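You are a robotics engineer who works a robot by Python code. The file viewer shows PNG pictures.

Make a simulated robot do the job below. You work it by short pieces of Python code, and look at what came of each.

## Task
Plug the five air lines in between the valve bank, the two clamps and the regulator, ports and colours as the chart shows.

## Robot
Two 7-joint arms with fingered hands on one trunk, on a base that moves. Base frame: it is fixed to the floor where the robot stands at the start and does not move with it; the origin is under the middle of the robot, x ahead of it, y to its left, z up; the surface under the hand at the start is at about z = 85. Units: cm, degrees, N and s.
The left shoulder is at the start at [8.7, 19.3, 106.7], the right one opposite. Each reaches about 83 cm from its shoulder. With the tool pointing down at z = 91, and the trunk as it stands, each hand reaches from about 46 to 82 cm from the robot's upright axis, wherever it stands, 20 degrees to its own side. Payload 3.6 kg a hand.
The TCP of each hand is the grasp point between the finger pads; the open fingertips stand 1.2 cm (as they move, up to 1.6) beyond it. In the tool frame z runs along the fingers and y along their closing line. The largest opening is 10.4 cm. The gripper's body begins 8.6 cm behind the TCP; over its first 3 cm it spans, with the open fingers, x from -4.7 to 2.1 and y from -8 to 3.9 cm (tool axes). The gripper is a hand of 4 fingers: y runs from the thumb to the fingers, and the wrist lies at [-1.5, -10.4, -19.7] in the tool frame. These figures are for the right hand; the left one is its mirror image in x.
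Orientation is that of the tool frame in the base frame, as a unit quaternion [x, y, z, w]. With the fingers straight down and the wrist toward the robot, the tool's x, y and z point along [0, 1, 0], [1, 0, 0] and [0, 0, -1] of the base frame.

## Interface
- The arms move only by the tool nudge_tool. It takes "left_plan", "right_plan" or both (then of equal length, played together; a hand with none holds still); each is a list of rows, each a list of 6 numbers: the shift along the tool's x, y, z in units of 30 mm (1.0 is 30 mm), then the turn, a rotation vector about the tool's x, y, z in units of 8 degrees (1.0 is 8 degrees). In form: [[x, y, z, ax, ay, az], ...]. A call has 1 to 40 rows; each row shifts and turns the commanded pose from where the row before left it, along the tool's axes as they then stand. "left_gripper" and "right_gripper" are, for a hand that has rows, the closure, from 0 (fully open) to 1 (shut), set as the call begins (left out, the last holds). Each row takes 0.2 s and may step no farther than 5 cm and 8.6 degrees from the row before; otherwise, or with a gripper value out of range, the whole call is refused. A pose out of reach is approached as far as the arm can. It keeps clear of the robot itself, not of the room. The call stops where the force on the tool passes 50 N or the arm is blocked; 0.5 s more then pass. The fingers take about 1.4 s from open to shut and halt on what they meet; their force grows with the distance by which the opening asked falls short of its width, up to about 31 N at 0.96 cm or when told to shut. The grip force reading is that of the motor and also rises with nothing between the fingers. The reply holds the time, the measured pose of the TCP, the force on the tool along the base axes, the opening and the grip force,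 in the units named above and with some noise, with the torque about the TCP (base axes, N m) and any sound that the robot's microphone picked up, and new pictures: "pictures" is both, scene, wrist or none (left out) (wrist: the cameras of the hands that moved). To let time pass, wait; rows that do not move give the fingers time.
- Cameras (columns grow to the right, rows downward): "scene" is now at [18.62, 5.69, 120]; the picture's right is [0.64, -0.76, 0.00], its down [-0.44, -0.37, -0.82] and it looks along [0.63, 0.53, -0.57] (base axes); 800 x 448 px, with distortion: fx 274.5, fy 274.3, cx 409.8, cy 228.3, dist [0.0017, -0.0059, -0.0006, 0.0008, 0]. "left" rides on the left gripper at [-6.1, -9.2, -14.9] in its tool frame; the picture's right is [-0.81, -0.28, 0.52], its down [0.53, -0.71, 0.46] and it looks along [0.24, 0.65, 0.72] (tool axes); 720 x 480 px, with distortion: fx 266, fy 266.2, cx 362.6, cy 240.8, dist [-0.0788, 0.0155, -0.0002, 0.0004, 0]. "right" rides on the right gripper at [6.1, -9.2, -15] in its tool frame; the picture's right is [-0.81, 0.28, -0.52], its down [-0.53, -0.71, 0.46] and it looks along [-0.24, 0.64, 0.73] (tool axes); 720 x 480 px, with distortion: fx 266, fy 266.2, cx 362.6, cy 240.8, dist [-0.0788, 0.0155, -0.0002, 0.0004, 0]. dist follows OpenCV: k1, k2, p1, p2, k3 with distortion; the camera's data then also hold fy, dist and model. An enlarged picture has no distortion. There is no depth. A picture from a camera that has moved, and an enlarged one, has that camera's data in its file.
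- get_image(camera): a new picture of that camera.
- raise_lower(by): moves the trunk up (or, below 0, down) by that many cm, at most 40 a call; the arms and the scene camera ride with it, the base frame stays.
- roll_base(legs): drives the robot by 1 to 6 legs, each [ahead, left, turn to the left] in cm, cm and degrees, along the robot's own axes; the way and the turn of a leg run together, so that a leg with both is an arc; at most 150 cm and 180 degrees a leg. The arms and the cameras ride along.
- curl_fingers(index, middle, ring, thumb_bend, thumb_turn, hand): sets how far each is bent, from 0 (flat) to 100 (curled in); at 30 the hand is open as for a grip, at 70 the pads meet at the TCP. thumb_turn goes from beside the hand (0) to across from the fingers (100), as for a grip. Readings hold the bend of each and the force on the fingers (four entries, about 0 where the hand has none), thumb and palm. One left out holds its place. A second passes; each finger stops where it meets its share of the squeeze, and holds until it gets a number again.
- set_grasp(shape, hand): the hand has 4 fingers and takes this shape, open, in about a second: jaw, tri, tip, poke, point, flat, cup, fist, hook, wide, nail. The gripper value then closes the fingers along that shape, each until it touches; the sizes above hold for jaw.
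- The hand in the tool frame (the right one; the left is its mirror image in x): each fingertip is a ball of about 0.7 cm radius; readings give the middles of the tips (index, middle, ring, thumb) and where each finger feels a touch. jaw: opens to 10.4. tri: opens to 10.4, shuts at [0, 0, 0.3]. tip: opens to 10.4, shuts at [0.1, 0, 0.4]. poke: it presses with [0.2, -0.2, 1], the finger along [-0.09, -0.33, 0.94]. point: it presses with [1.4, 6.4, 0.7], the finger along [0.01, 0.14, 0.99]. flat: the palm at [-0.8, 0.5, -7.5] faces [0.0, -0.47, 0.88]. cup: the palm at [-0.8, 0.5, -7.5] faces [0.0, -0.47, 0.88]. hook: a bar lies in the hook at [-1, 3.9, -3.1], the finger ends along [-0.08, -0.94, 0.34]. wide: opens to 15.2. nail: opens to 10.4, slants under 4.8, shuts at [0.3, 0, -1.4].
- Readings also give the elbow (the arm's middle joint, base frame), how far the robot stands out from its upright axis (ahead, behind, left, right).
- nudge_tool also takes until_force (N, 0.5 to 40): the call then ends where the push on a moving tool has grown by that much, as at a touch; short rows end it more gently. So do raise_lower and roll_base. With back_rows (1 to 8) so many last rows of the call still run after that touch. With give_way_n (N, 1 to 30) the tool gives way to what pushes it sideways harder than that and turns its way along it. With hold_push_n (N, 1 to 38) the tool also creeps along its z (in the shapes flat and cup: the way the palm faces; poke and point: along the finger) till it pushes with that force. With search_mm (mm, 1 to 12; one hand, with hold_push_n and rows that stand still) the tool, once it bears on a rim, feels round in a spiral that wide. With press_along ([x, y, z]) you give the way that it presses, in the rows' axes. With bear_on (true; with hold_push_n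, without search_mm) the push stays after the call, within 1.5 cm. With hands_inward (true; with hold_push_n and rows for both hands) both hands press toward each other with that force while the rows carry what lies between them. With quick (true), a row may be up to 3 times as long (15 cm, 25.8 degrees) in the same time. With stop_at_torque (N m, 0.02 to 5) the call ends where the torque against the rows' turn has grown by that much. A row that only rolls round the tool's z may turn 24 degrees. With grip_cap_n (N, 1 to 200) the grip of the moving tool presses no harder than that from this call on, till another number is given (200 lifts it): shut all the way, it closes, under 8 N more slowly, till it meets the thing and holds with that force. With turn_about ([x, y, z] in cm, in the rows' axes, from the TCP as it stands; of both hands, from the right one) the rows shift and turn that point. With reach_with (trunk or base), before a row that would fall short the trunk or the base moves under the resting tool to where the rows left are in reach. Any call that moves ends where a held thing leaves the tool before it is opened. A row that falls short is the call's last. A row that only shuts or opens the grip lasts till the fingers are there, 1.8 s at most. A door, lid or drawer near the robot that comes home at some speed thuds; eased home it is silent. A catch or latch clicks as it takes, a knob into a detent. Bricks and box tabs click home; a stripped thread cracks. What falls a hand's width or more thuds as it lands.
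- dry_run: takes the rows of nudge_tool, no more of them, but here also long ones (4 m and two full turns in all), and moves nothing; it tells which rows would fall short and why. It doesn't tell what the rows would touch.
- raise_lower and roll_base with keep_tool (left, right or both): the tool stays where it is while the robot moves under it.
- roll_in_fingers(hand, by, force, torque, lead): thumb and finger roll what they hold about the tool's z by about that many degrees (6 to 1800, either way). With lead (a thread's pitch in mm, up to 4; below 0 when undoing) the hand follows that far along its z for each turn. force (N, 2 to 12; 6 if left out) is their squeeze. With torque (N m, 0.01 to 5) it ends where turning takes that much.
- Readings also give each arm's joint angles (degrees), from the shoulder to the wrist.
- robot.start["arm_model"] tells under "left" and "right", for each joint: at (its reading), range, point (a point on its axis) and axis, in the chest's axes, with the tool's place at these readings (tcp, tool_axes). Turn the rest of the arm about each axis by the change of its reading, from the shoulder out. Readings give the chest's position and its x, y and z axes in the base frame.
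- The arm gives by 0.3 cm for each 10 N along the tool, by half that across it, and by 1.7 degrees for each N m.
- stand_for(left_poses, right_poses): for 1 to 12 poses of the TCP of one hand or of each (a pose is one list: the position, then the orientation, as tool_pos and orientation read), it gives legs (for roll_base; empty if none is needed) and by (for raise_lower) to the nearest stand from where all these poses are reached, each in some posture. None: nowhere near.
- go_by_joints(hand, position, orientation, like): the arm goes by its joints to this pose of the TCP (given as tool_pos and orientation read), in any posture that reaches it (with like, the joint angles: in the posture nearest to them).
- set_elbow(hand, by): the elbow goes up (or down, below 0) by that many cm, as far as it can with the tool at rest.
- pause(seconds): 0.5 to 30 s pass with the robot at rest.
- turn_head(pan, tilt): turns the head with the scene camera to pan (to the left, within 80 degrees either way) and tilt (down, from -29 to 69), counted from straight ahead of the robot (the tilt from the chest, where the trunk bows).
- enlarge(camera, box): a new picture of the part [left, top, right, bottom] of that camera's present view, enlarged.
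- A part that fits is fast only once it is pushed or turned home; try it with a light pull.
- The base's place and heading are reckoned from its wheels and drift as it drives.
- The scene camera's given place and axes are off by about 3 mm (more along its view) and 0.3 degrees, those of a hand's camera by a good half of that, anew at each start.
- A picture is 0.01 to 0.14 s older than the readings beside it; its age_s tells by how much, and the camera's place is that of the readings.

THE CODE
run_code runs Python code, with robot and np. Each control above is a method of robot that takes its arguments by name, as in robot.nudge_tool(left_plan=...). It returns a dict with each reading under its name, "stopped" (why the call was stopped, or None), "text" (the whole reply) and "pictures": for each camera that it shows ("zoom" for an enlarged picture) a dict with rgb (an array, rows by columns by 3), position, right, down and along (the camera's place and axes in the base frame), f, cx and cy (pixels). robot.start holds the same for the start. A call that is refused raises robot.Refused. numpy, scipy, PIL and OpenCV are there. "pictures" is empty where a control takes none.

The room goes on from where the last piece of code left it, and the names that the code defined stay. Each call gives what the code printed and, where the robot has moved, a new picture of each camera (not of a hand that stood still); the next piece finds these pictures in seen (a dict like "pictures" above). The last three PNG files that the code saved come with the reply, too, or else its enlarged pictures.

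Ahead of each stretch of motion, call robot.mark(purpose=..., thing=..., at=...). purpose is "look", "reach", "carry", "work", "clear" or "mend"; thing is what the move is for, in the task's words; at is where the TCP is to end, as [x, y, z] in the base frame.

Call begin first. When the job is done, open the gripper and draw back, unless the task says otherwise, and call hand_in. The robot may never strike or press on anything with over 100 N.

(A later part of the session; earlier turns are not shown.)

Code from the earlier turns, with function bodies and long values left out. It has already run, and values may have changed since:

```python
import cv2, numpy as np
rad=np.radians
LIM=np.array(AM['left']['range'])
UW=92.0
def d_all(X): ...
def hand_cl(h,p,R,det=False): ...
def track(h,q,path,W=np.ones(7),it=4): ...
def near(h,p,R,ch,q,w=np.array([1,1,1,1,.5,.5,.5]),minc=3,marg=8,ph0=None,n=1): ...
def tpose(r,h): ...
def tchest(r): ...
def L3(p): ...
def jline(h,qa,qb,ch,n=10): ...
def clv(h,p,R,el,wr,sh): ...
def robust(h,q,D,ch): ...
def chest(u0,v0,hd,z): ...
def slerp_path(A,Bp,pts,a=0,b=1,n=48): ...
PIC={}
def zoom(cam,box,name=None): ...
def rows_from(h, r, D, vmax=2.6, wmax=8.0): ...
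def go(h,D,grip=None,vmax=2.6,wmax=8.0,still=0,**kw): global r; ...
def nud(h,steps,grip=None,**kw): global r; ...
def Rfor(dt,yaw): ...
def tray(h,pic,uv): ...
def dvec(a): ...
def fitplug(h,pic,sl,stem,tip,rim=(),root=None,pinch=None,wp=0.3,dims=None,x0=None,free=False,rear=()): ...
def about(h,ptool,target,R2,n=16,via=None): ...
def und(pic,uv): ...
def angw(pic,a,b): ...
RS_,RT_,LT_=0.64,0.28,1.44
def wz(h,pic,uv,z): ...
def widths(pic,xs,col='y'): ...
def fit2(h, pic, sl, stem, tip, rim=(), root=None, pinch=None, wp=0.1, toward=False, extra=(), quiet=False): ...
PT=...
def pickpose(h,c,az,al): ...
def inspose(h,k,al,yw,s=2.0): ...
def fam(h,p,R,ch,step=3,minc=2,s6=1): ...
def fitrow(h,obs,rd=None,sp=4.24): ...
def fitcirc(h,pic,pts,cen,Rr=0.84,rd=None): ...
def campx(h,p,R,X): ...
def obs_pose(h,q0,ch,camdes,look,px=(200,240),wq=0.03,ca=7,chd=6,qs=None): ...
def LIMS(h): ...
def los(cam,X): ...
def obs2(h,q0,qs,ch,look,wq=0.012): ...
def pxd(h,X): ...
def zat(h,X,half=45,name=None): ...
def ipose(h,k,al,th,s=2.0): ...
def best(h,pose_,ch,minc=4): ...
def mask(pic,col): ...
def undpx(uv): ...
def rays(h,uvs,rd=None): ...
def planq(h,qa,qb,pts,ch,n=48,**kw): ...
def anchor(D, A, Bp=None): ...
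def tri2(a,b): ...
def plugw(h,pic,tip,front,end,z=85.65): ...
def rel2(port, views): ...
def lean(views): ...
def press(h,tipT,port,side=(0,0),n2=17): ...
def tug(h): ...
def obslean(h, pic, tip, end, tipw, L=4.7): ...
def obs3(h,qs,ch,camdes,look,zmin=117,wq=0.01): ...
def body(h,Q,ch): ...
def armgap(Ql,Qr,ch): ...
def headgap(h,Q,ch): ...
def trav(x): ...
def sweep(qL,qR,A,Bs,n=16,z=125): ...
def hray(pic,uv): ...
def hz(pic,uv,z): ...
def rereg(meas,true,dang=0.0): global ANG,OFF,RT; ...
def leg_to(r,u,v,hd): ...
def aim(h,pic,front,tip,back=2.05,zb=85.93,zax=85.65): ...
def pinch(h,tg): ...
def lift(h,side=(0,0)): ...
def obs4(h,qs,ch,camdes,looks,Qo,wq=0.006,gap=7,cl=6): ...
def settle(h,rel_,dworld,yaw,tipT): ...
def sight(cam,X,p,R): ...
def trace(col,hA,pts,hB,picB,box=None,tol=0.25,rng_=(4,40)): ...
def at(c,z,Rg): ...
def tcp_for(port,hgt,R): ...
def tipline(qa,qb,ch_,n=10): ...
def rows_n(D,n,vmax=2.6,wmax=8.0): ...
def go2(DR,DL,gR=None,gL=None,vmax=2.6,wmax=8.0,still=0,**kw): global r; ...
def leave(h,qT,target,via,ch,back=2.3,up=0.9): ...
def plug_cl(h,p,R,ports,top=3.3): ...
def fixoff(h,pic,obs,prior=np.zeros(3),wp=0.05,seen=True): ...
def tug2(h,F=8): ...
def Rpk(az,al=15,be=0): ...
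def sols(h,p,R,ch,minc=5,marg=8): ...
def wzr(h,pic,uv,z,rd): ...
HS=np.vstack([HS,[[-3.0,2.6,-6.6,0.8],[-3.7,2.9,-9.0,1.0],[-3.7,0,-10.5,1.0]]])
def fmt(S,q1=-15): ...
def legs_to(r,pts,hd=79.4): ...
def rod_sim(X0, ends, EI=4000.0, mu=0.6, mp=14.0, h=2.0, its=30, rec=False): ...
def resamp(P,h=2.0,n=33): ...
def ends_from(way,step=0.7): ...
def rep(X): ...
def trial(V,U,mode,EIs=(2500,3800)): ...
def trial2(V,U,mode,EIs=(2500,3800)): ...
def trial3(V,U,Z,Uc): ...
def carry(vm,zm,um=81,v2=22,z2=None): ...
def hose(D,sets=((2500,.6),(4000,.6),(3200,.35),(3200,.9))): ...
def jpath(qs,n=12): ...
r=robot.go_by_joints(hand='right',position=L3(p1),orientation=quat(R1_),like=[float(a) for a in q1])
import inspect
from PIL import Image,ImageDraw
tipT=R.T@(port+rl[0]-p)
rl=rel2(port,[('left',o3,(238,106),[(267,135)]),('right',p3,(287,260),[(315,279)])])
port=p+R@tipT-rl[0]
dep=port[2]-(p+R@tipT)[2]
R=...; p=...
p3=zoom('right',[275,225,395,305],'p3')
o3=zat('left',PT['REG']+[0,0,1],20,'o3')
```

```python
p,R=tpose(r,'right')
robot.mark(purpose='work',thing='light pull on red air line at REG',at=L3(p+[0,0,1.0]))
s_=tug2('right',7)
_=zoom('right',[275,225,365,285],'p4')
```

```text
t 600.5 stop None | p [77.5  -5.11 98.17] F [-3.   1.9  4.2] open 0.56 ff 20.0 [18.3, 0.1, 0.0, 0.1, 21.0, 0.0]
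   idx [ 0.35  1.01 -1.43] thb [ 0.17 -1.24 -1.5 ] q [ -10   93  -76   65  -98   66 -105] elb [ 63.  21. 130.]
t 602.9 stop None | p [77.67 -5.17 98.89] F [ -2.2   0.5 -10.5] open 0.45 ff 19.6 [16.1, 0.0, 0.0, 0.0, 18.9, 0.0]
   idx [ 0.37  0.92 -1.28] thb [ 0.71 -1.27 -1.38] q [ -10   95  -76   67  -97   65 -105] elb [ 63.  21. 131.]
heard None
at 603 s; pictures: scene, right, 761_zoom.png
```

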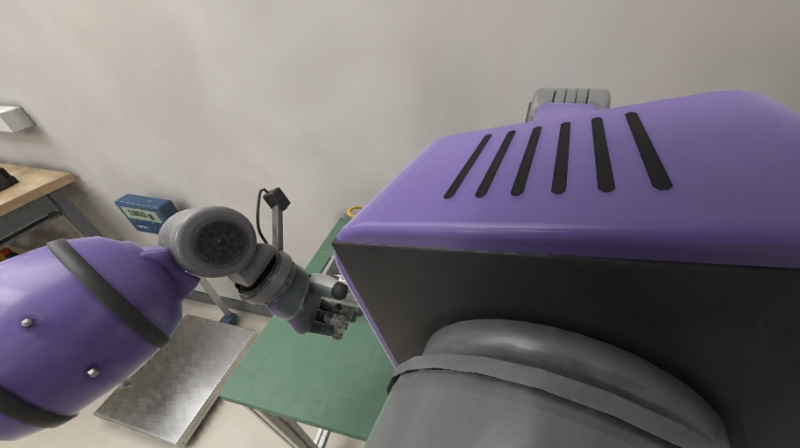

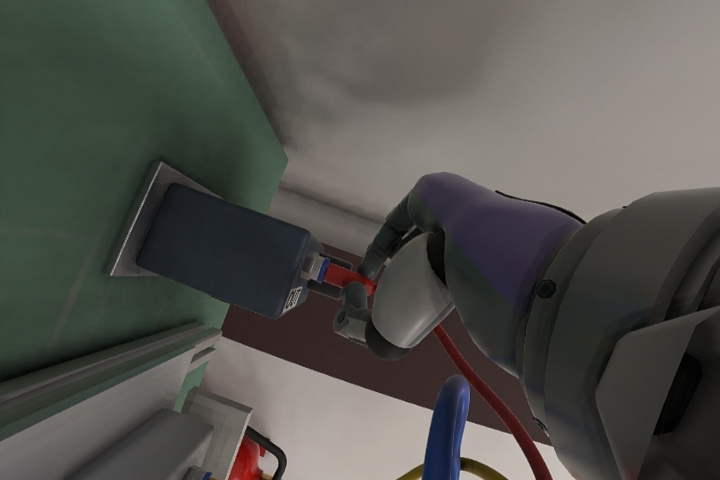

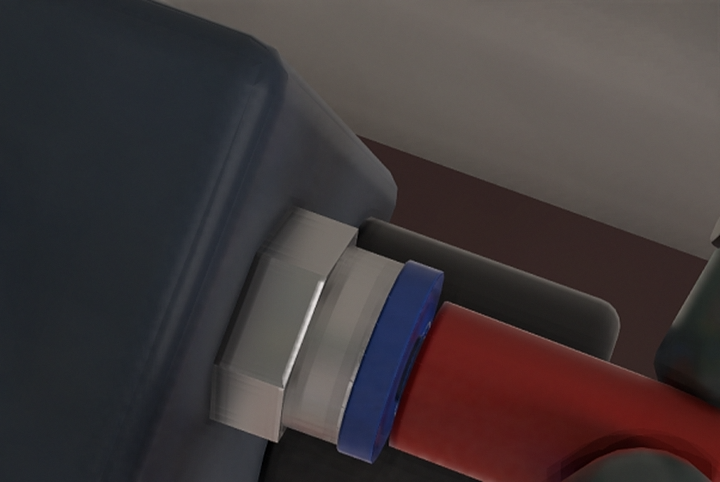

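```python
sh=Image.new('RGB',(1440,960))
a_=zoom('right',[305,250,350,280],'p5b')
for i,im in enumerate([PIC['p10'],PIC['p11'],PIC['q10'],a_]):
    sh.paste(Image.fromarray(np.array(im['rgb']).astype('uint8')).resize((720,480)),((i%2)*720,(i//2)*480))
sh.save('sheet.png')
```

```text
at 603 s; pictures: sheet.png
```

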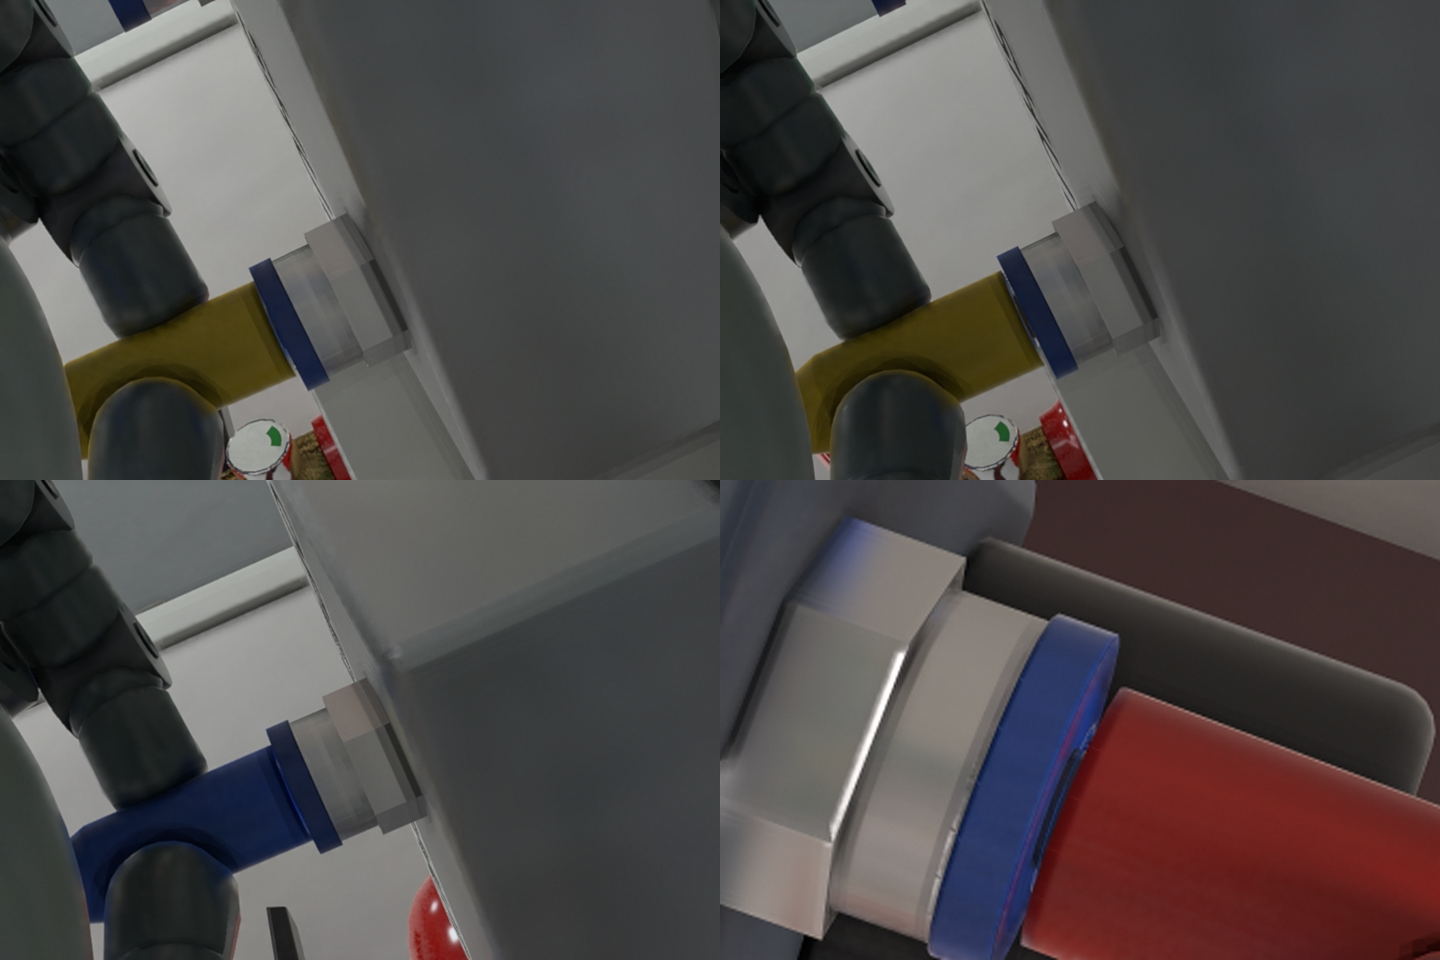

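```python
p,R=tpose(r,'right')
print(R)
robot.mark(purpose='clear',thing='red air line at REG',at=L3(p-2.4*R[:,2]+[0,0,-0.4]))
nud('right',[[0,0,-0.25]]*2,grip=0.8)
b_=-R[:,2]
nud('right',[b_*0.4,b_*0.8,b_*0.8,b_*0.5],pictures='both')
L0=robot.get_image(camera='left')['pictures']['left']
Image.fromarray(np.array(L0['rgb']).astype('uint8')).crop((420,140,720,440)).resize((1200,1200),Image.LANCZOS).save('a.png')
a_=zoom('right',[255,215,390,305],'p3')
Image.fromarray(np.array(a_['rgb']).astype('uint8')).save('b.png')
```

```text
[[ 0.19  0.85 -0.5 ]
 [ 0.26 -0.53 -0.8 ]
 [-0.95  0.02 -0.32]]
t 603.8 stop None | p [77.76 -5.15 98.93] F [-0.7  0.1  0.4] open 1.16 ff 0.0 [0.0, 0.1, 0.0, 0.1, 0.0, 0.1]
   idx [ 0.29  1.37 -1.28] thb [ 0.66 -1.78 -1.41] q [ -10   95  -76   66  -97   65 -105] elb [ 63.  21. 130.]
t 605.2 stop None | p [78.93 -3.01 99.65] F [-0.2 -0.5 -0.2] open 2.14 ff 0.0 [0.0, 0.0, 0.1, 0.0, 0.0, 0.0]
   idx [ 0.14  1.8  -1.4 ] thb [ 0.21 -1.76 -1.5 ] q [  -8   96  -73   65  -98   69 -107] elb [ 63.  21. 131.]
at 605 s; pictures: scene, right, a.png, b.png
```

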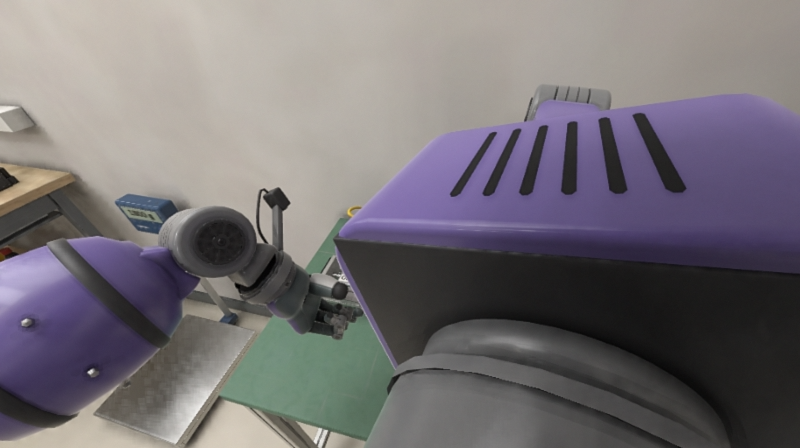

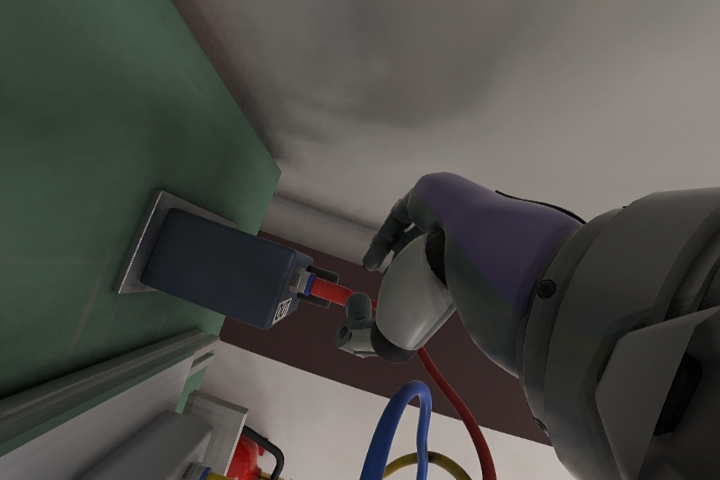

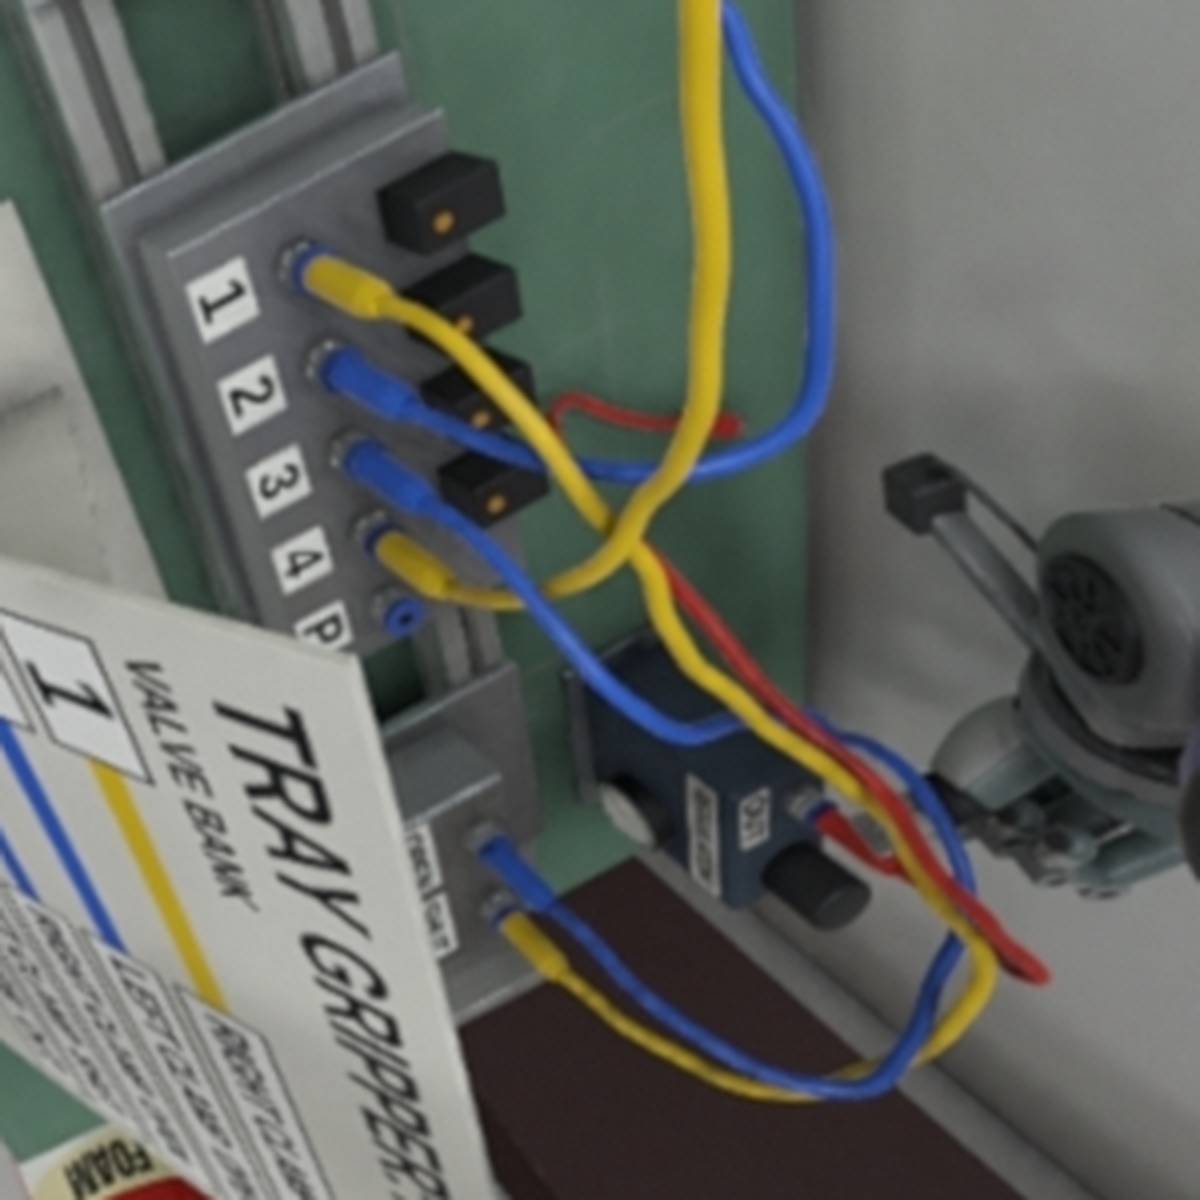

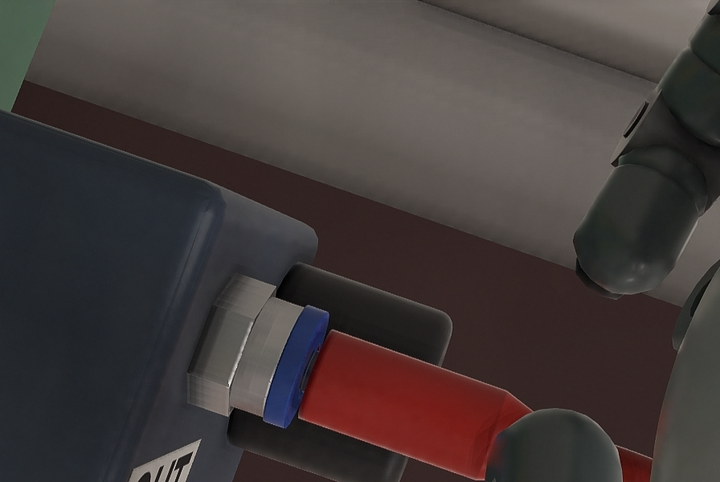

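```python
a_=zoom('right',[290,270,335,300],'p4')
b_=zat('left',np.array([84,14,85.6]),30,'oR')
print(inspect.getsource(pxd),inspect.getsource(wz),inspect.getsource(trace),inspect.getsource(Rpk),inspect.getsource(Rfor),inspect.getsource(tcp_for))
for k in PT: print(k,PT[k],pxd('right',PT[k]),pxd('left',PT[k]))
```

```text
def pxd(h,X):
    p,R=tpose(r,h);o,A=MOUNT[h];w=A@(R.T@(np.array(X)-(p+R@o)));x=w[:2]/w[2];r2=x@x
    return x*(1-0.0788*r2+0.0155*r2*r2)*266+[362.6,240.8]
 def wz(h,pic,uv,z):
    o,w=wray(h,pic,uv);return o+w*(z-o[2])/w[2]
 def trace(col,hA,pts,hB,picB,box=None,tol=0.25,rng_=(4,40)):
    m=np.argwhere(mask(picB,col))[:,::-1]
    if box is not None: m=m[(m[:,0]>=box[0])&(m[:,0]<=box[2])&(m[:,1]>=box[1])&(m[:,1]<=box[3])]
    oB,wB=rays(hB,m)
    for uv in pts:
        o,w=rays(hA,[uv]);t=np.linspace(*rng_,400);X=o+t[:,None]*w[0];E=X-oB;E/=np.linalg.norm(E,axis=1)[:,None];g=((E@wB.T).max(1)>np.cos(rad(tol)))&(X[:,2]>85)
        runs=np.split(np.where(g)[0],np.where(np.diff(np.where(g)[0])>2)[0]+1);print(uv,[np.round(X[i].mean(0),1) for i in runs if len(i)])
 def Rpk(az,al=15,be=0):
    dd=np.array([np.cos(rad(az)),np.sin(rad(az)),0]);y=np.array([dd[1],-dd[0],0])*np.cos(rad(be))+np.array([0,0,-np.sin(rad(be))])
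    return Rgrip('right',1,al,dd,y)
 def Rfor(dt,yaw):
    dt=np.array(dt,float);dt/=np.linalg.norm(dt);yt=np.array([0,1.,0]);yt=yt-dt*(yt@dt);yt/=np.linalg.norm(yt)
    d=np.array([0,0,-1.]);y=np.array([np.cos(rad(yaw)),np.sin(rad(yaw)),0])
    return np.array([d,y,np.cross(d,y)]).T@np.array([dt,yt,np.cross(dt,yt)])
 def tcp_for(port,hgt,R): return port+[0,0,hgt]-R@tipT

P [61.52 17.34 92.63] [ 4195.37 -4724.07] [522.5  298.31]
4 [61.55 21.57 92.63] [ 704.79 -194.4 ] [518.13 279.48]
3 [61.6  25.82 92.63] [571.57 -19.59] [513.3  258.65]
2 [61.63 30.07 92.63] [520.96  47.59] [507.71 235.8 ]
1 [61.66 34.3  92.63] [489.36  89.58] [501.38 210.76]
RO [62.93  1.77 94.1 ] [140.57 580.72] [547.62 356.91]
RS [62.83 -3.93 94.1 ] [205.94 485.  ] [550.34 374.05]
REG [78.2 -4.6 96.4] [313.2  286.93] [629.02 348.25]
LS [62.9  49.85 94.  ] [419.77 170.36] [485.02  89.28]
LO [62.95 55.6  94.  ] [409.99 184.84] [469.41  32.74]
at 605 s; pictures: 769_zoom.png, 770_zoom.png
```

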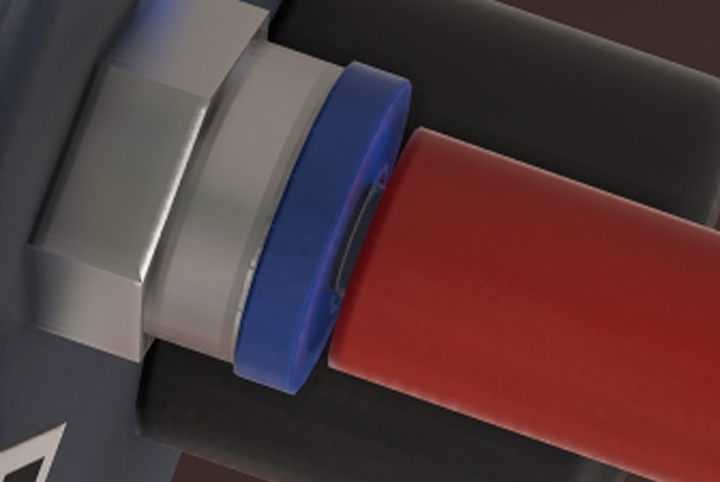

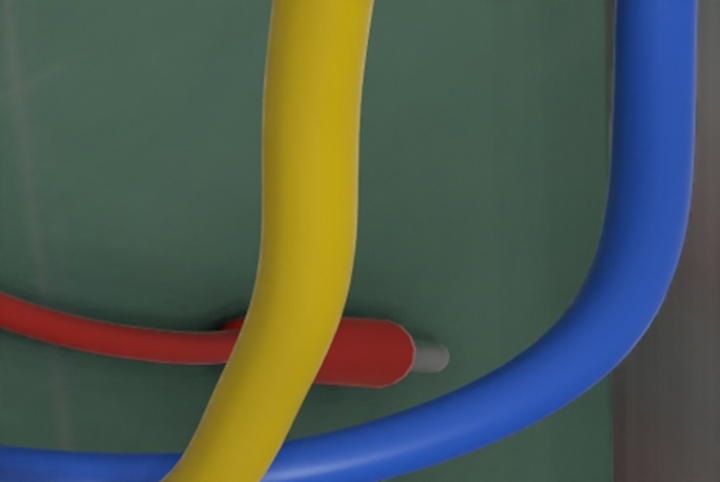

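```python
print(RS_,RT_,LT_)
oR=PIC['oR']
for uv in [(405,352),(446,357),(235,345),(0,310)]: print(uv,wz('left',oR,uv,85.6))
Lp=robot.get_image(camera='left')['pictures']['left'];Rp=robot.get_image(camera='right')['pictures']['right']
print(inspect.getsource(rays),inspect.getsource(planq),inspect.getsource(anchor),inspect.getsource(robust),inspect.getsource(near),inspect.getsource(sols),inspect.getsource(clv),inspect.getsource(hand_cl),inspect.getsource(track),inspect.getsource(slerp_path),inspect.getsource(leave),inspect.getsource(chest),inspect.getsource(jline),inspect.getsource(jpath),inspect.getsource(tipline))
```

```text
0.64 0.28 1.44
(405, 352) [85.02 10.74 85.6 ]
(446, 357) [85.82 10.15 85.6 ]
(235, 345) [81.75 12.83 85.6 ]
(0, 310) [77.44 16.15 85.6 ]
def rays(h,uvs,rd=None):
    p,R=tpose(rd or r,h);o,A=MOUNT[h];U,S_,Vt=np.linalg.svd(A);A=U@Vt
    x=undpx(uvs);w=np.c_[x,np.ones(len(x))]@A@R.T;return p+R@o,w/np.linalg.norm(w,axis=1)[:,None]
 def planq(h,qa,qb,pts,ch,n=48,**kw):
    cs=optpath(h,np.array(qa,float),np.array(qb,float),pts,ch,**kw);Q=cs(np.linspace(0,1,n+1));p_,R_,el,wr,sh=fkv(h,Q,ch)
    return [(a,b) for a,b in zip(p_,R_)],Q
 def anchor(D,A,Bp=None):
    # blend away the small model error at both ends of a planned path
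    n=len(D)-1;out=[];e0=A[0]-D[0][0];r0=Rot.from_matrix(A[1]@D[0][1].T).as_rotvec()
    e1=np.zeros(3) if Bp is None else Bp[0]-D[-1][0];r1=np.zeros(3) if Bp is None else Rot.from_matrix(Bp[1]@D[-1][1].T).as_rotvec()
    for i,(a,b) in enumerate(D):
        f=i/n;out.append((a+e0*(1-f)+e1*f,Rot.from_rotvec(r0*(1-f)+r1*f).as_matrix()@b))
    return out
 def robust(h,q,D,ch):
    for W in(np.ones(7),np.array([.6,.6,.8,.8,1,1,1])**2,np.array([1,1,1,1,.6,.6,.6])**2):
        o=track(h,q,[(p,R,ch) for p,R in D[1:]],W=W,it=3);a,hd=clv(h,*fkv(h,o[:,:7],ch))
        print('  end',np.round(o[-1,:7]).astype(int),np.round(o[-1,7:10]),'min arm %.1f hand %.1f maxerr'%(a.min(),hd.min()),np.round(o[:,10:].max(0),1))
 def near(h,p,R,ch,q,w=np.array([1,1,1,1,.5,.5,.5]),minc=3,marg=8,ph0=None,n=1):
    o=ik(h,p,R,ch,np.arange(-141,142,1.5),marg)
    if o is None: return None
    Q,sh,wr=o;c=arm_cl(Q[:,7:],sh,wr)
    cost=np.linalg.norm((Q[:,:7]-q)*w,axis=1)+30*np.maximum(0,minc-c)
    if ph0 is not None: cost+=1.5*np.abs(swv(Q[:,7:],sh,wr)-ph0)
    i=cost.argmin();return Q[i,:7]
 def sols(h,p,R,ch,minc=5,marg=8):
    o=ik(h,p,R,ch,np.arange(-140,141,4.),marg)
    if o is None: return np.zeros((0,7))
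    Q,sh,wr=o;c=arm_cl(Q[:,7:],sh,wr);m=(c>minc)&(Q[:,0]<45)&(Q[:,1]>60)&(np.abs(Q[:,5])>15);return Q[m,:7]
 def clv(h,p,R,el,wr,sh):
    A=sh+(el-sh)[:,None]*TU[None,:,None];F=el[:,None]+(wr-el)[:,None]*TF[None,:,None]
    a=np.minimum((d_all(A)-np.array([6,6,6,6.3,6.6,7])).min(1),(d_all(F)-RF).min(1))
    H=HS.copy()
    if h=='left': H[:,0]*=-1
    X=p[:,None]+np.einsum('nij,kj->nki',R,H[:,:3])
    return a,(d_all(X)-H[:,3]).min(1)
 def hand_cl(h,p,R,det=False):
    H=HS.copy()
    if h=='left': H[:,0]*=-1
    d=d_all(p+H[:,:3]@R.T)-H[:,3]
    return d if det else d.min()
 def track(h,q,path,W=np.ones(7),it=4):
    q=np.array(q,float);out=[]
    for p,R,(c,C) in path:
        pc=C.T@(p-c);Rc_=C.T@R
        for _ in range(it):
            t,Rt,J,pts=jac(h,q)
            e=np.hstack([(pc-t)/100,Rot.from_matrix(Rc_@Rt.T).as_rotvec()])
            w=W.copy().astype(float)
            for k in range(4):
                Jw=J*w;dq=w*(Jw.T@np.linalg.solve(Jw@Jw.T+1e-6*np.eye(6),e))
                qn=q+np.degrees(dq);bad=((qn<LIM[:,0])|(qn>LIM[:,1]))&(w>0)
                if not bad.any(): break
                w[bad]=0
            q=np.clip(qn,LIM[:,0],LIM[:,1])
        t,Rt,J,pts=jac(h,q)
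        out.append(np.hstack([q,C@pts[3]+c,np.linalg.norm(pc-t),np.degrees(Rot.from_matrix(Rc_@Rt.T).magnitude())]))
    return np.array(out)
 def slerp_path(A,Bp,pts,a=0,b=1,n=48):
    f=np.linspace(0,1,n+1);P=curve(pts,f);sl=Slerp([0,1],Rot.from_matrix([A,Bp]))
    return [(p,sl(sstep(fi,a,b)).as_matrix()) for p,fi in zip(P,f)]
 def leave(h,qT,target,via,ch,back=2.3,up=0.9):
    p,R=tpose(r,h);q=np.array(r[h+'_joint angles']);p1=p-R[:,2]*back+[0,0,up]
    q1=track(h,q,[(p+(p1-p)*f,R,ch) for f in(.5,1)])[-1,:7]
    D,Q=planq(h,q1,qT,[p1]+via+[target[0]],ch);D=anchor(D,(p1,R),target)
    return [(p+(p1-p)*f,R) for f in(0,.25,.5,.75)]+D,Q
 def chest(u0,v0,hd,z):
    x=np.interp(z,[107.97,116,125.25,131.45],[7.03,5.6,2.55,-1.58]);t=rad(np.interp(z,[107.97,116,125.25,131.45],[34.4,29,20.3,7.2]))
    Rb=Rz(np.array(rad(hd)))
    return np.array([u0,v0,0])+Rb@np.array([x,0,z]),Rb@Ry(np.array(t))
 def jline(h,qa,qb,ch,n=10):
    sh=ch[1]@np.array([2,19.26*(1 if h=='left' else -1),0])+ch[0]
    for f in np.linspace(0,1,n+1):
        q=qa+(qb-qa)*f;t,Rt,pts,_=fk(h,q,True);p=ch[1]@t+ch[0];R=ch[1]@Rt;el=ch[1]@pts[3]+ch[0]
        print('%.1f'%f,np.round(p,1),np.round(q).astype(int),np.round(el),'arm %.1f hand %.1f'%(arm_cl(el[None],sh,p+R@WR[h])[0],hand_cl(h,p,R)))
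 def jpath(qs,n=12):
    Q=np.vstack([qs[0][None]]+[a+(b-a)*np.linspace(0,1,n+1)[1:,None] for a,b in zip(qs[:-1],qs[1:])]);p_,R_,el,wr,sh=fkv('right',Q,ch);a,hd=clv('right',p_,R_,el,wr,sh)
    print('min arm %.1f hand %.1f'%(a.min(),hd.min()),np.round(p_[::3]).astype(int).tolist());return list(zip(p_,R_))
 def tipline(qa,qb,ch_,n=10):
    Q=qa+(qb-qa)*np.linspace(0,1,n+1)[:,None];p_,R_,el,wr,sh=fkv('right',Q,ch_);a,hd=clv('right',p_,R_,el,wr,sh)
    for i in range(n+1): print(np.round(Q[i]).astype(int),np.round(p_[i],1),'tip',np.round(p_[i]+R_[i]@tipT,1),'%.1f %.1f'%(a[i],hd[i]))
at 605 s; pictures: none, as the robot has not moved
```

```python
print('red');trace('r','right',[(425,355),(440,380),(455,403),(478,440),(489,475)],'left',Lp) if True else None
print('blue');trace('b','right',[(372,470),(385,425),(398,398),(415,386),(424,410),(422,460)],'left',Lp)
print('yel');trace('y','right',[(395,465),(425,456),(455,468)],'left',Lp)
print(HS);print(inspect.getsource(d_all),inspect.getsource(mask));print(LIM)
```

```text
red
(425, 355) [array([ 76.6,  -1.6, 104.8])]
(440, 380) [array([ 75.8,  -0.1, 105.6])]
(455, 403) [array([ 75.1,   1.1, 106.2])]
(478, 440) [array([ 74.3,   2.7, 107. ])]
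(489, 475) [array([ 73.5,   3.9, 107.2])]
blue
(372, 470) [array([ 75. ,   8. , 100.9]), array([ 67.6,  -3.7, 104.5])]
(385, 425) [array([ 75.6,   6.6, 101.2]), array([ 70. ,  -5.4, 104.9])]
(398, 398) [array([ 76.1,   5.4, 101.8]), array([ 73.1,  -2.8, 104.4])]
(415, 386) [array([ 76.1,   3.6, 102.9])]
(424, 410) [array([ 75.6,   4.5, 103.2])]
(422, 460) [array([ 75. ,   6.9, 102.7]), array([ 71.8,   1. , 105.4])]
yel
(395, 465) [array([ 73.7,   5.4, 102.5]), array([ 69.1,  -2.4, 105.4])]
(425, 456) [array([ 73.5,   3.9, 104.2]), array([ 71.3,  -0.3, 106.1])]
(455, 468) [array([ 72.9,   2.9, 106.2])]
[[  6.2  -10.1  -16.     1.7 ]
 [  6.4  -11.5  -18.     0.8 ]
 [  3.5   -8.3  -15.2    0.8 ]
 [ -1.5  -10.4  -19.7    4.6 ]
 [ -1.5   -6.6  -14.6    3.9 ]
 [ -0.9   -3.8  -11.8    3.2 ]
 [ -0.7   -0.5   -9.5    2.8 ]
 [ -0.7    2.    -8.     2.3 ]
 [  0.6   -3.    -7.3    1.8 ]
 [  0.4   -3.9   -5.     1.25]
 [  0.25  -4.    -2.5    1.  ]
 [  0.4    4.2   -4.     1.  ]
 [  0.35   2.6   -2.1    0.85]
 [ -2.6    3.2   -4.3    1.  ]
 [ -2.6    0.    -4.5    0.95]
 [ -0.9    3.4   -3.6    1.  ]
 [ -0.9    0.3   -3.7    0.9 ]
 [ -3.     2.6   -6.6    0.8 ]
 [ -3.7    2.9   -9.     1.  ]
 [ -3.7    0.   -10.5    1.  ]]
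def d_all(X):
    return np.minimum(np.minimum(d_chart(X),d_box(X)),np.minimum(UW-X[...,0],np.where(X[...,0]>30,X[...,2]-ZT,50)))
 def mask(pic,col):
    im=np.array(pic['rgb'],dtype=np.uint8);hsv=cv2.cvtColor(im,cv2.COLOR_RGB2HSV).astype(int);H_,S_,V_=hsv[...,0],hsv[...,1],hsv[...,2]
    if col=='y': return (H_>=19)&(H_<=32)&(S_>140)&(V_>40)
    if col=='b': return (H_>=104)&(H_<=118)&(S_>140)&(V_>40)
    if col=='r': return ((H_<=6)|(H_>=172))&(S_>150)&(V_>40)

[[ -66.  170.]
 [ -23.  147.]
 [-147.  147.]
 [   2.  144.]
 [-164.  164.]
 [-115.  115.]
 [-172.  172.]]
at 605 s; pictures: none, as the robot has not moved
```

```python
ch=tchest(r);q0=np.array(r['right_joint angles']);print(ch[0],UW)
az=-33;dd=np.array([np.cos(rad(az)),np.sin(rad(az)),0]);fr=np.array([85.1,10.7,85.93]);c=fr-2.05*dd
for al in(15,19,22,25):
  for be in(0,5):
    for daz in(0,8):
      Rg=Rpk(az+daz,al,be);tg=c-Rg@np.array([0.28,-0.08,-1.45])
      q=near('right',tg,Rg,ch,np.array([-15,85,-55,55,-80,50,-20.]))
      dcl=hand_cl('right',tg,Rg,True)
      print(al,be,daz,np.round(tg,1),'cam cl %.1f %.1f'%(dcl[0],dcl[1]),'min %.1f'%dcl.min(),None if q is None else np.round(q).astype(int))
print('P')
for al in(15,19,22,25):
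  dt=np.array([np.cos(rad(al)),0,np.sin(rad(al))]);tt=np.array([0.3,0,-1.2])+3.5*dt
  for th in(-5,-12,-20,-30):
    RI=Rfor(dt,th-90);o=[]
    for hg in(1.5,-1.7):
      pI=PT['P']+[0,0,hg]-RI@tt;q=near('right',pI,RI,ch,np.array([-25,84,-44,55,-40,104,-85.]),marg=4)
      o.append((None if q is None else np.round(q).astype(int).tolist(),round(hand_cl('right',pI,RI),1)))
    print(al,th,o)
```

```text
[ 12.83  29.02 131.12] 92.0
15 0 0 [83.4 11.7 84.5] cam cl -0.2 0.2 min -0.2 [  0  77 -50  38 -82  71 -19]
15 0 8 [83.4 11.7 84.5] cam cl 0.9 1.5 min 0.7 [ -7  82 -50  49 -82  64 -18]
15 5 0 [83.5 11.8 84.5] cam cl 0.6 1.1 min 0.5 [ -8  82 -50  46 -73  62 -17]
15 5 8 [83.5 11.8 84.5] cam cl 1.5 2.2 min 0.5 [-11  85 -52  54 -74  55 -17]
19 0 0 [83.5 11.6 84.5] cam cl 0.7 1.3 min 0.7 [ -2  78 -50  43 -85  69 -12]
19 0 8 [83.5 11.7 84.5] cam cl 1.9 2.6 min 0.7 [ -7  83 -51  53 -86  62 -10]
19 5 0 [83.6 11.7 84.5] cam cl 1.5 2.1 min 0.5 [ -8  83 -51  50 -77  60  -9]
19 5 8 [83.6 11.8 84.5] cam cl 2.5 3.3 min 0.5 [-12  86 -52  57 -79  53  -9]
22 0 0 [83.6 11.6 84.5] cam cl 1.4 2.0 min 0.7 [ -2  79 -50  46 -88  68  -7]
22 0 8 [83.6 11.6 84.5] cam cl 2.6 3.5 min 0.7 [ -7  83 -51  55 -89  61  -5]
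22 5 0 [83.6 11.7 84.5] cam cl 2.2 2.9 min 0.5 [ -8  83 -51  52 -81  60  -4]
22 5 8 [83.7 11.7 84.5] cam cl 3.2 4.1 min 0.5 [-12  87 -52  59 -83  52  -3]
25 0 0 [83.6 11.6 84.5] cam cl 2.1 2.8 min 0.7 [ -3  79 -50  49 -91  68  -2]
25 0 8 [83.7 11.6 84.5] cam cl 3.4 4.3 min 0.7 [ -8  83 -51  57 -93  61   1]
25 5 0 [83.7 11.7 84.5] cam cl 2.9 3.7 min 0.5 [ -8  83 -51  54 -85  59   2]
25 5 8 [83.7 11.7 84.5] cam cl 4.0 5.0 min 0.5 [-12  87 -52  61 -88  52   3]
P
15 -5 [([4, 88, -64, 61, -52, 111, -87], np.float64(3.5)), ([18, 82, -80, 53, -53, 111, -89], np.float64(0.4))]
15 -12 [([25, 87, -92, 57, -43, 111, -89], np.float64(3.6)), ([27, 81, -96, 48, -42, 111, -92], np.float64(0.5))]
15 -20 [([49, 86, -124, 52, -31, 111, -92], np.float64(3.5)), ([41, 78, -126, 43, -23, 111, -97], np.float64(0.4))]
15 -30 [(None, np.float64(3.4)), (None, np.float64(0.2))]
19 -5 [([-23, 91, -40, 65, -49, 106, -85], np.float64(3.8)), ([-15, 83, -39, 58, -58, 110, -82], np.float64(0.7))]
19 -12 [([-24, 91, -42, 62, -42, 107, -85], np.float64(3.7)), ([-15, 82, -42, 54, -52, 111, -83], np.float64(0.7))]
19 -20 [([-25, 90, -45, 58, -35, 108, -86], np.float64(3.6)), ([-9, 82, -54, 49, -41, 111, -85], np.float64(0.5))]
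19 -30 [([-29, 88, -46, 53, -24, 110, -86], np.float64(3.5)), ([6, 82, -82, 45, -24, 111, -88], np.float64(0.3))]
22 -5 [([-23, 95, -44, 69, -46, 101, -83], np.float64(3.9)), ([-19, 86, -39, 62, -55, 105, -81], np.float64(0.9))]
22 -12 [([-25, 94, -45, 65, -39, 102, -84], np.float64(3.7)), ([-20, 85, -40, 58, -49, 106, -81], np.float64(0.9))]
22 -20 [([-27, 93, -46, 61, -31, 103, -85], np.float64(3.6)), ([-21, 84, -42, 54, -41, 107, -81], np.float64(0.6))]
22 -30 [([-30, 91, -50, 57, -21, 105, -86], np.float64(3.6)), ([-24, 83, -44, 49, -31, 109, -81], np.float64(0.4))]
25 -5 [([-25, 98, -45, 72, -43, 96, -83], np.float64(4.0)), ([-21, 89, -40, 66, -52, 100, -79], np.float64(1.1))]
25 -12 [([-26, 97, -46, 68, -36, 97, -84], np.float64(3.8)), ([-22, 88, -42, 62, -45, 101, -80], np.float64(0.9))]
25 -20 [([-27, 96, -50, 65, -29, 99, -85], np.float64(3.7)), ([-24, 87, -44, 58, -37, 102, -80], np.float64(0.6))]
25 -30 [([-30, 94, -52, 61, -18, 101, -85], np.float64(3.6)), ([-27, 86, -45, 54, -27, 104, -81], np.float64(0.5))]
at 605 s; pictures: none, as the robot has not moved
```

```python
Rg=Rpk(az+4,22,0);tg=c-Rg@np.array([0.28,-0.08,-1.45]);hov=tg+[0,0,2.6]
qT=near('right',hov,Rg,ch,np.array([-5,82,-51,51,-88,64,-6.]));print(qT)
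p,R=tpose(r,'right')
D,Q=planq('right',q0,qT,[p,np.array([80.8,0.5,99.8]),np.array([82.8,6.5,95.5]),np.array([83.5,10.5,90.5]),hov],ch)
D=anchor(D,(p,R),(hov,Rg));robust('right',q0,D,ch)
HP=np.array([[76.6,-1.6,104.8],[75.8,-.1,105.6],[75.1,1.1,106.2],[73.5,3.9,107.2],[75,8,100.9],[75.6,6.6,101.2],[76.1,5.4,101.8],[76.1,3.6,102.9],[78.2,-4.6,99],[78,-4.3,102]])
for i in range(0,49,4):
    a,b=D[i];X=a+HS[:,:3]@b.T;dd_=np.linalg.norm(X[:,None]-HP[None],axis=2)-HS[:,3:4]-0.3
    print(np.round(a,1),np.round(Q[i]).astype(int),'hose %.1f'%dd_.min(),np.unravel_index(dd_.argmin(),dd_.shape),'env %.1f'%hand_cl('right',a,b))
print(robot.dry_run(right_plan=rows_from('right',r,D))['text'][:300])
```

```text
[ -8.2   87.48 -52.5   57.55 -82.64  62.42  -4.38]
  end [  2  88 -64  57 -82  62  -4] [ 63.  21. 127.] min arm 9.4 hand 2.0 maxerr [0. 0.]
  end [ -4  88 -57  57 -82  62  -4] [ 63.  21. 127.] min arm 9.4 hand 2.0 maxerr [0. 0.]
  end [ 14  88 -76  57 -81  61  -5] [ 63.  21. 127.] min arm 9.4 hand 2.0 maxerr [0. 0.]
[78.9 -3.  99.6] [  -8   96  -73   65  -98   69 -107] hose 1.4 (np.int64(9), np.int64(7)) env 4.1
[79.9 -1.4 99.7] [ -8  97 -71  66 -97  70 -99] hose 1.7 (np.int64(9), np.int64(6)) env 4.8
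[80.7  0.2 99.7] [ -8  99 -69  67 -96  70 -90] hose 2.2 (np.int64(10), np.int64(6)) env 4.5
[81.3  1.7 99.4] [ -8 100 -68  68 -95  70 -81] hose 3.0 (np.int64(10), np.int64(6)) env 4.5
[81.9  3.2 98.5] [ -8 100 -66  68 -95  70 -73] hose 4.2 (np.int64(14), np.int64(7)) env 4.7
[82.3  4.6 97.3] [ -8  99 -64  68 -94  69 -64] hose 3.9 (np.int64(14), np.int64(6)) env 4.1
[82.7  5.9 96. ] [ -9  99 -63  69 -93  68 -55] hose 4.2 (np.int64(14), np.int64(6)) env 3.4
[83.   7.2 94.7] [ -9  98 -61  69 -93  67 -46] hose 4.4 (np.int64(17), np.int64(6)) env 3.0
[83.2  8.5 93.4] [ -9  97 -60  68 -92  66 -37] hose 3.7 (np.int64(18), np.int64(6)) env 2.6
[83.3  9.6 92. ] [ -9  96 -58  68 -91  65 -29] hose 2.8 (np.int64(18), np.int64(4)) env 2.5
[83.3 10.5 90.4] [ -9  94 -56  66 -89  64 -20] hose 2.8 (np.int64(18), np.int64(4)) env 2.3
[83.3 11.1 88.7] [ -9  91 -55  63 -86  63 -12] hose 4.4 (np.int64(18), np.int64(4)) env 2.2
[83.6 11.6 87.1] [ -8  87 -52  58 -83  62  -4] hose 6.2 (np.int64(7), np.int64(4)) env 2.0
every row is in reach
right fingertips at the last pose, as now bent (base frame): [[81.3, 25.7, 88.4], [79.8, 28.5, 91.0], [78.2, 29.3, 91.2], [82.4, 29.1, 88.5]]
at 605 s; pictures: scene
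```

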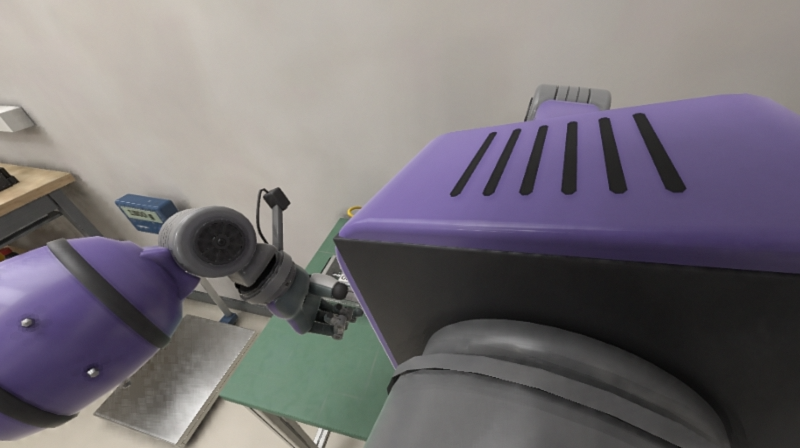

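```python
robot.mark(purpose='reach',thing='free plug of the red air line',at=L3(tg))
go('right',D,grip=0.8,still=1)
pk=zoom('right',[290,215,440,315],'pk')
_=zat('left',np.array([80,12,95]),90,'oR')
```

```text
t 609.4 stop None | p [83.58 11.47 86.97] F [-0.5  0.3  0.1] open 2.14 ff 0.0 [0.1, 0.0, 0.1, 0.1, 0.0, 0.1]
   idx [ 0.14  1.8  -1.4 ] thb [ 0.21 -1.76 -1.5 ] q [  1  88 -63  58 -82  62  -5] elb [ 63.  21. 127.]
at 609 s; pictures: scene, right, 776_zoom.png, 777_zoom.png
```

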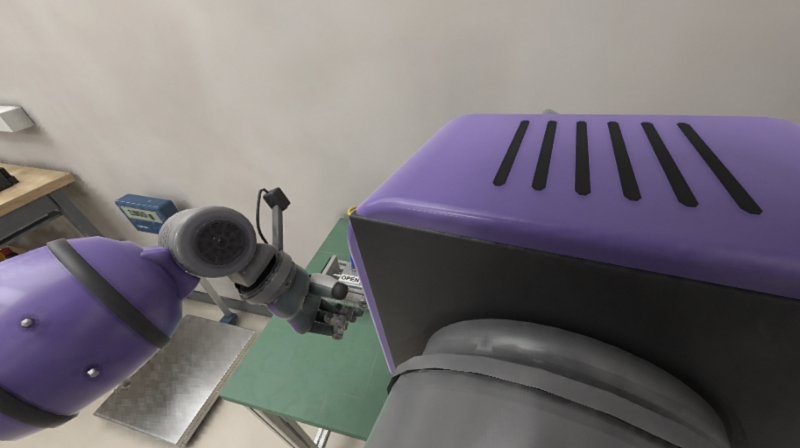

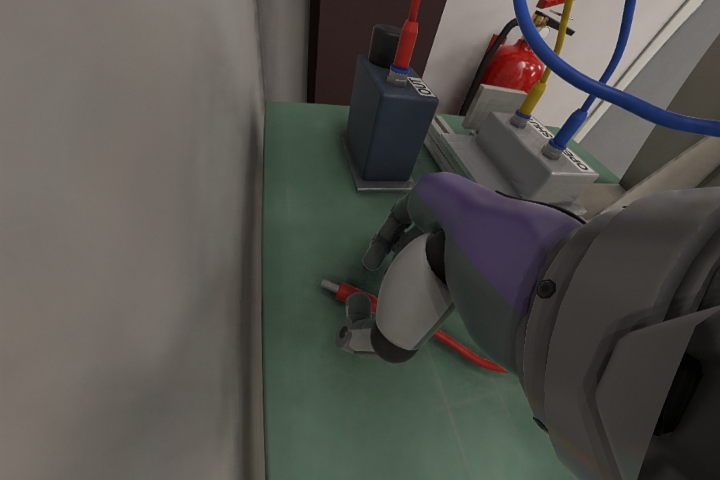

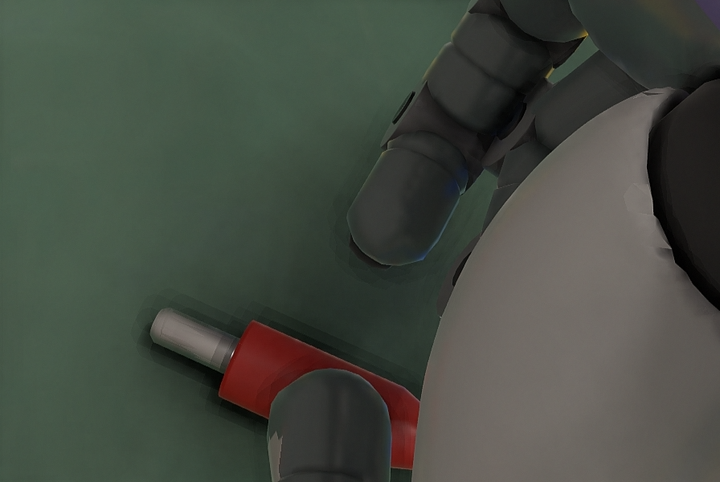

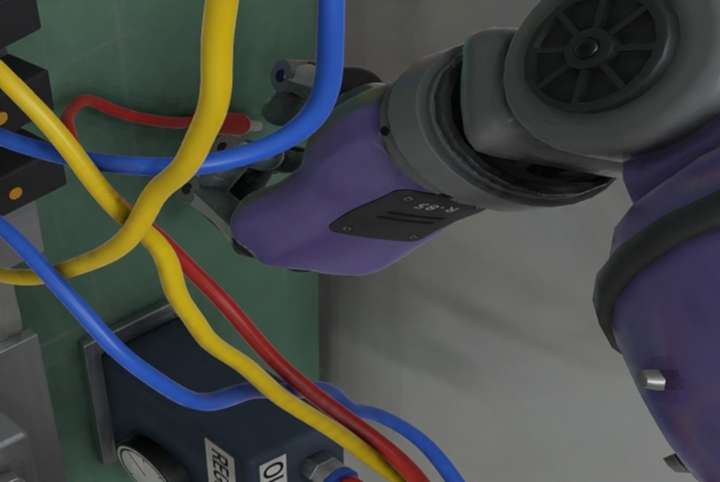

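```python
tg=aim('right',pk,(235,358),(156,325),zb=85.93)
p,R=tpose(r,'right');print(hand_cl('right',tg,R,True)[:3])
Rp=robot.get_image(camera='right')['pictures']['right'];Lp=robot.get_image(camera='left')['pictures']['left']
print('blue');trace('b','right',[(520,10),(535,45),(570,75),(620,98),(670,118),(715,130),(630,10),(620,50)],'left',Lp,rng_=(4,50))
print('red');trace('r','right',[(415,5),(408,35),(450,343),(480,362),(500,368)],'left',Lp,rng_=(4,50))
```

```text
front [84.67 10.62 85.65] az -32.3 len 1.34 TCP [83.14 11.51 84.48] shift [-0.44  0.04 -2.49]
[2.47 3.18 6.17]
blue
(520, 10) [array([ 76. ,   4.3, 102.3]), array([ 67.3,  -6.7, 101.7])]
(535, 45) [array([ 75.8,   6.4, 101.3]), array([65.7, -4.6, 99.8])]
(570, 75) [array([ 74.8,   8.4, 100.8]), array([64. , -0.6, 98.9])]
(620, 98) [array([62.6,  3.6, 99. ])]
(670, 118) [array([61.2,  6.9, 99.2])]
(715, 130) [array([60.4,  9.2, 99.6])]
(630, 10) [array([ 73.9,   8.3, 103.5]), array([ 64.3,   0.8, 103.7])]
(620, 50) [array([ 74.1,   9.3, 102.2]), array([ 63.3,   1.4, 101.6])]
red
(415, 5) [array([ 78.7,  -3.3, 100.7])]
(408, 35) [array([79.1, -2.2, 99. ]), array([78.3, -4.2, 98.6])]
(450, 343) [array([80. , 16.5, 89.7]), array([78.6, 16. , 87.3]), array([77.8, 15.7, 86. ])]
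(480, 362) [array([76.5, 17.4, 86.5])]
(500, 368) [array([75.8, 18.1, 87.2])]
at 609 s; pictures: none, as the robot has not moved
```

```python
robot.mark(purpose='reach',thing='free plug of the red air line',at=L3(tg))
pinch('right',tg)
h_=zoom('right',[290,230,410,330],'hold')
```

```text
t 610.5 stop None | p [83.11 11.42 84.57] F [ 0.3 -0.1  1. ] open 2.14 ff 0.1 [0.0, 0.0, 0.0, 0.0, 0.1, 0.1]
   idx [ 0.14  1.8  -1.4 ] thb [ 0.21 -1.76 -1.5 ] q [  2  83 -62  54 -84  62  -4] elb [ 62.  21. 125.]
t 612.4 stop None | p [83.11 11.42 84.58] F [-0.3  0.8 -0.3] open 0.68 ff 7.9 [6.5, 0.0, 0.0, 0.0, 6.6, 0.0]
   idx [ 0.42  0.85 -1.44] thb [ 0.29 -1.43 -1.52] q [  2  83 -62  54 -84  62  -4] elb [ 62.  21. 125.]
[[0.47, 0.48, -1.17], None, None, [0.21, -0.73, -1.2]]
at 612 s; pictures: scene, right, 783_zoom.png
```

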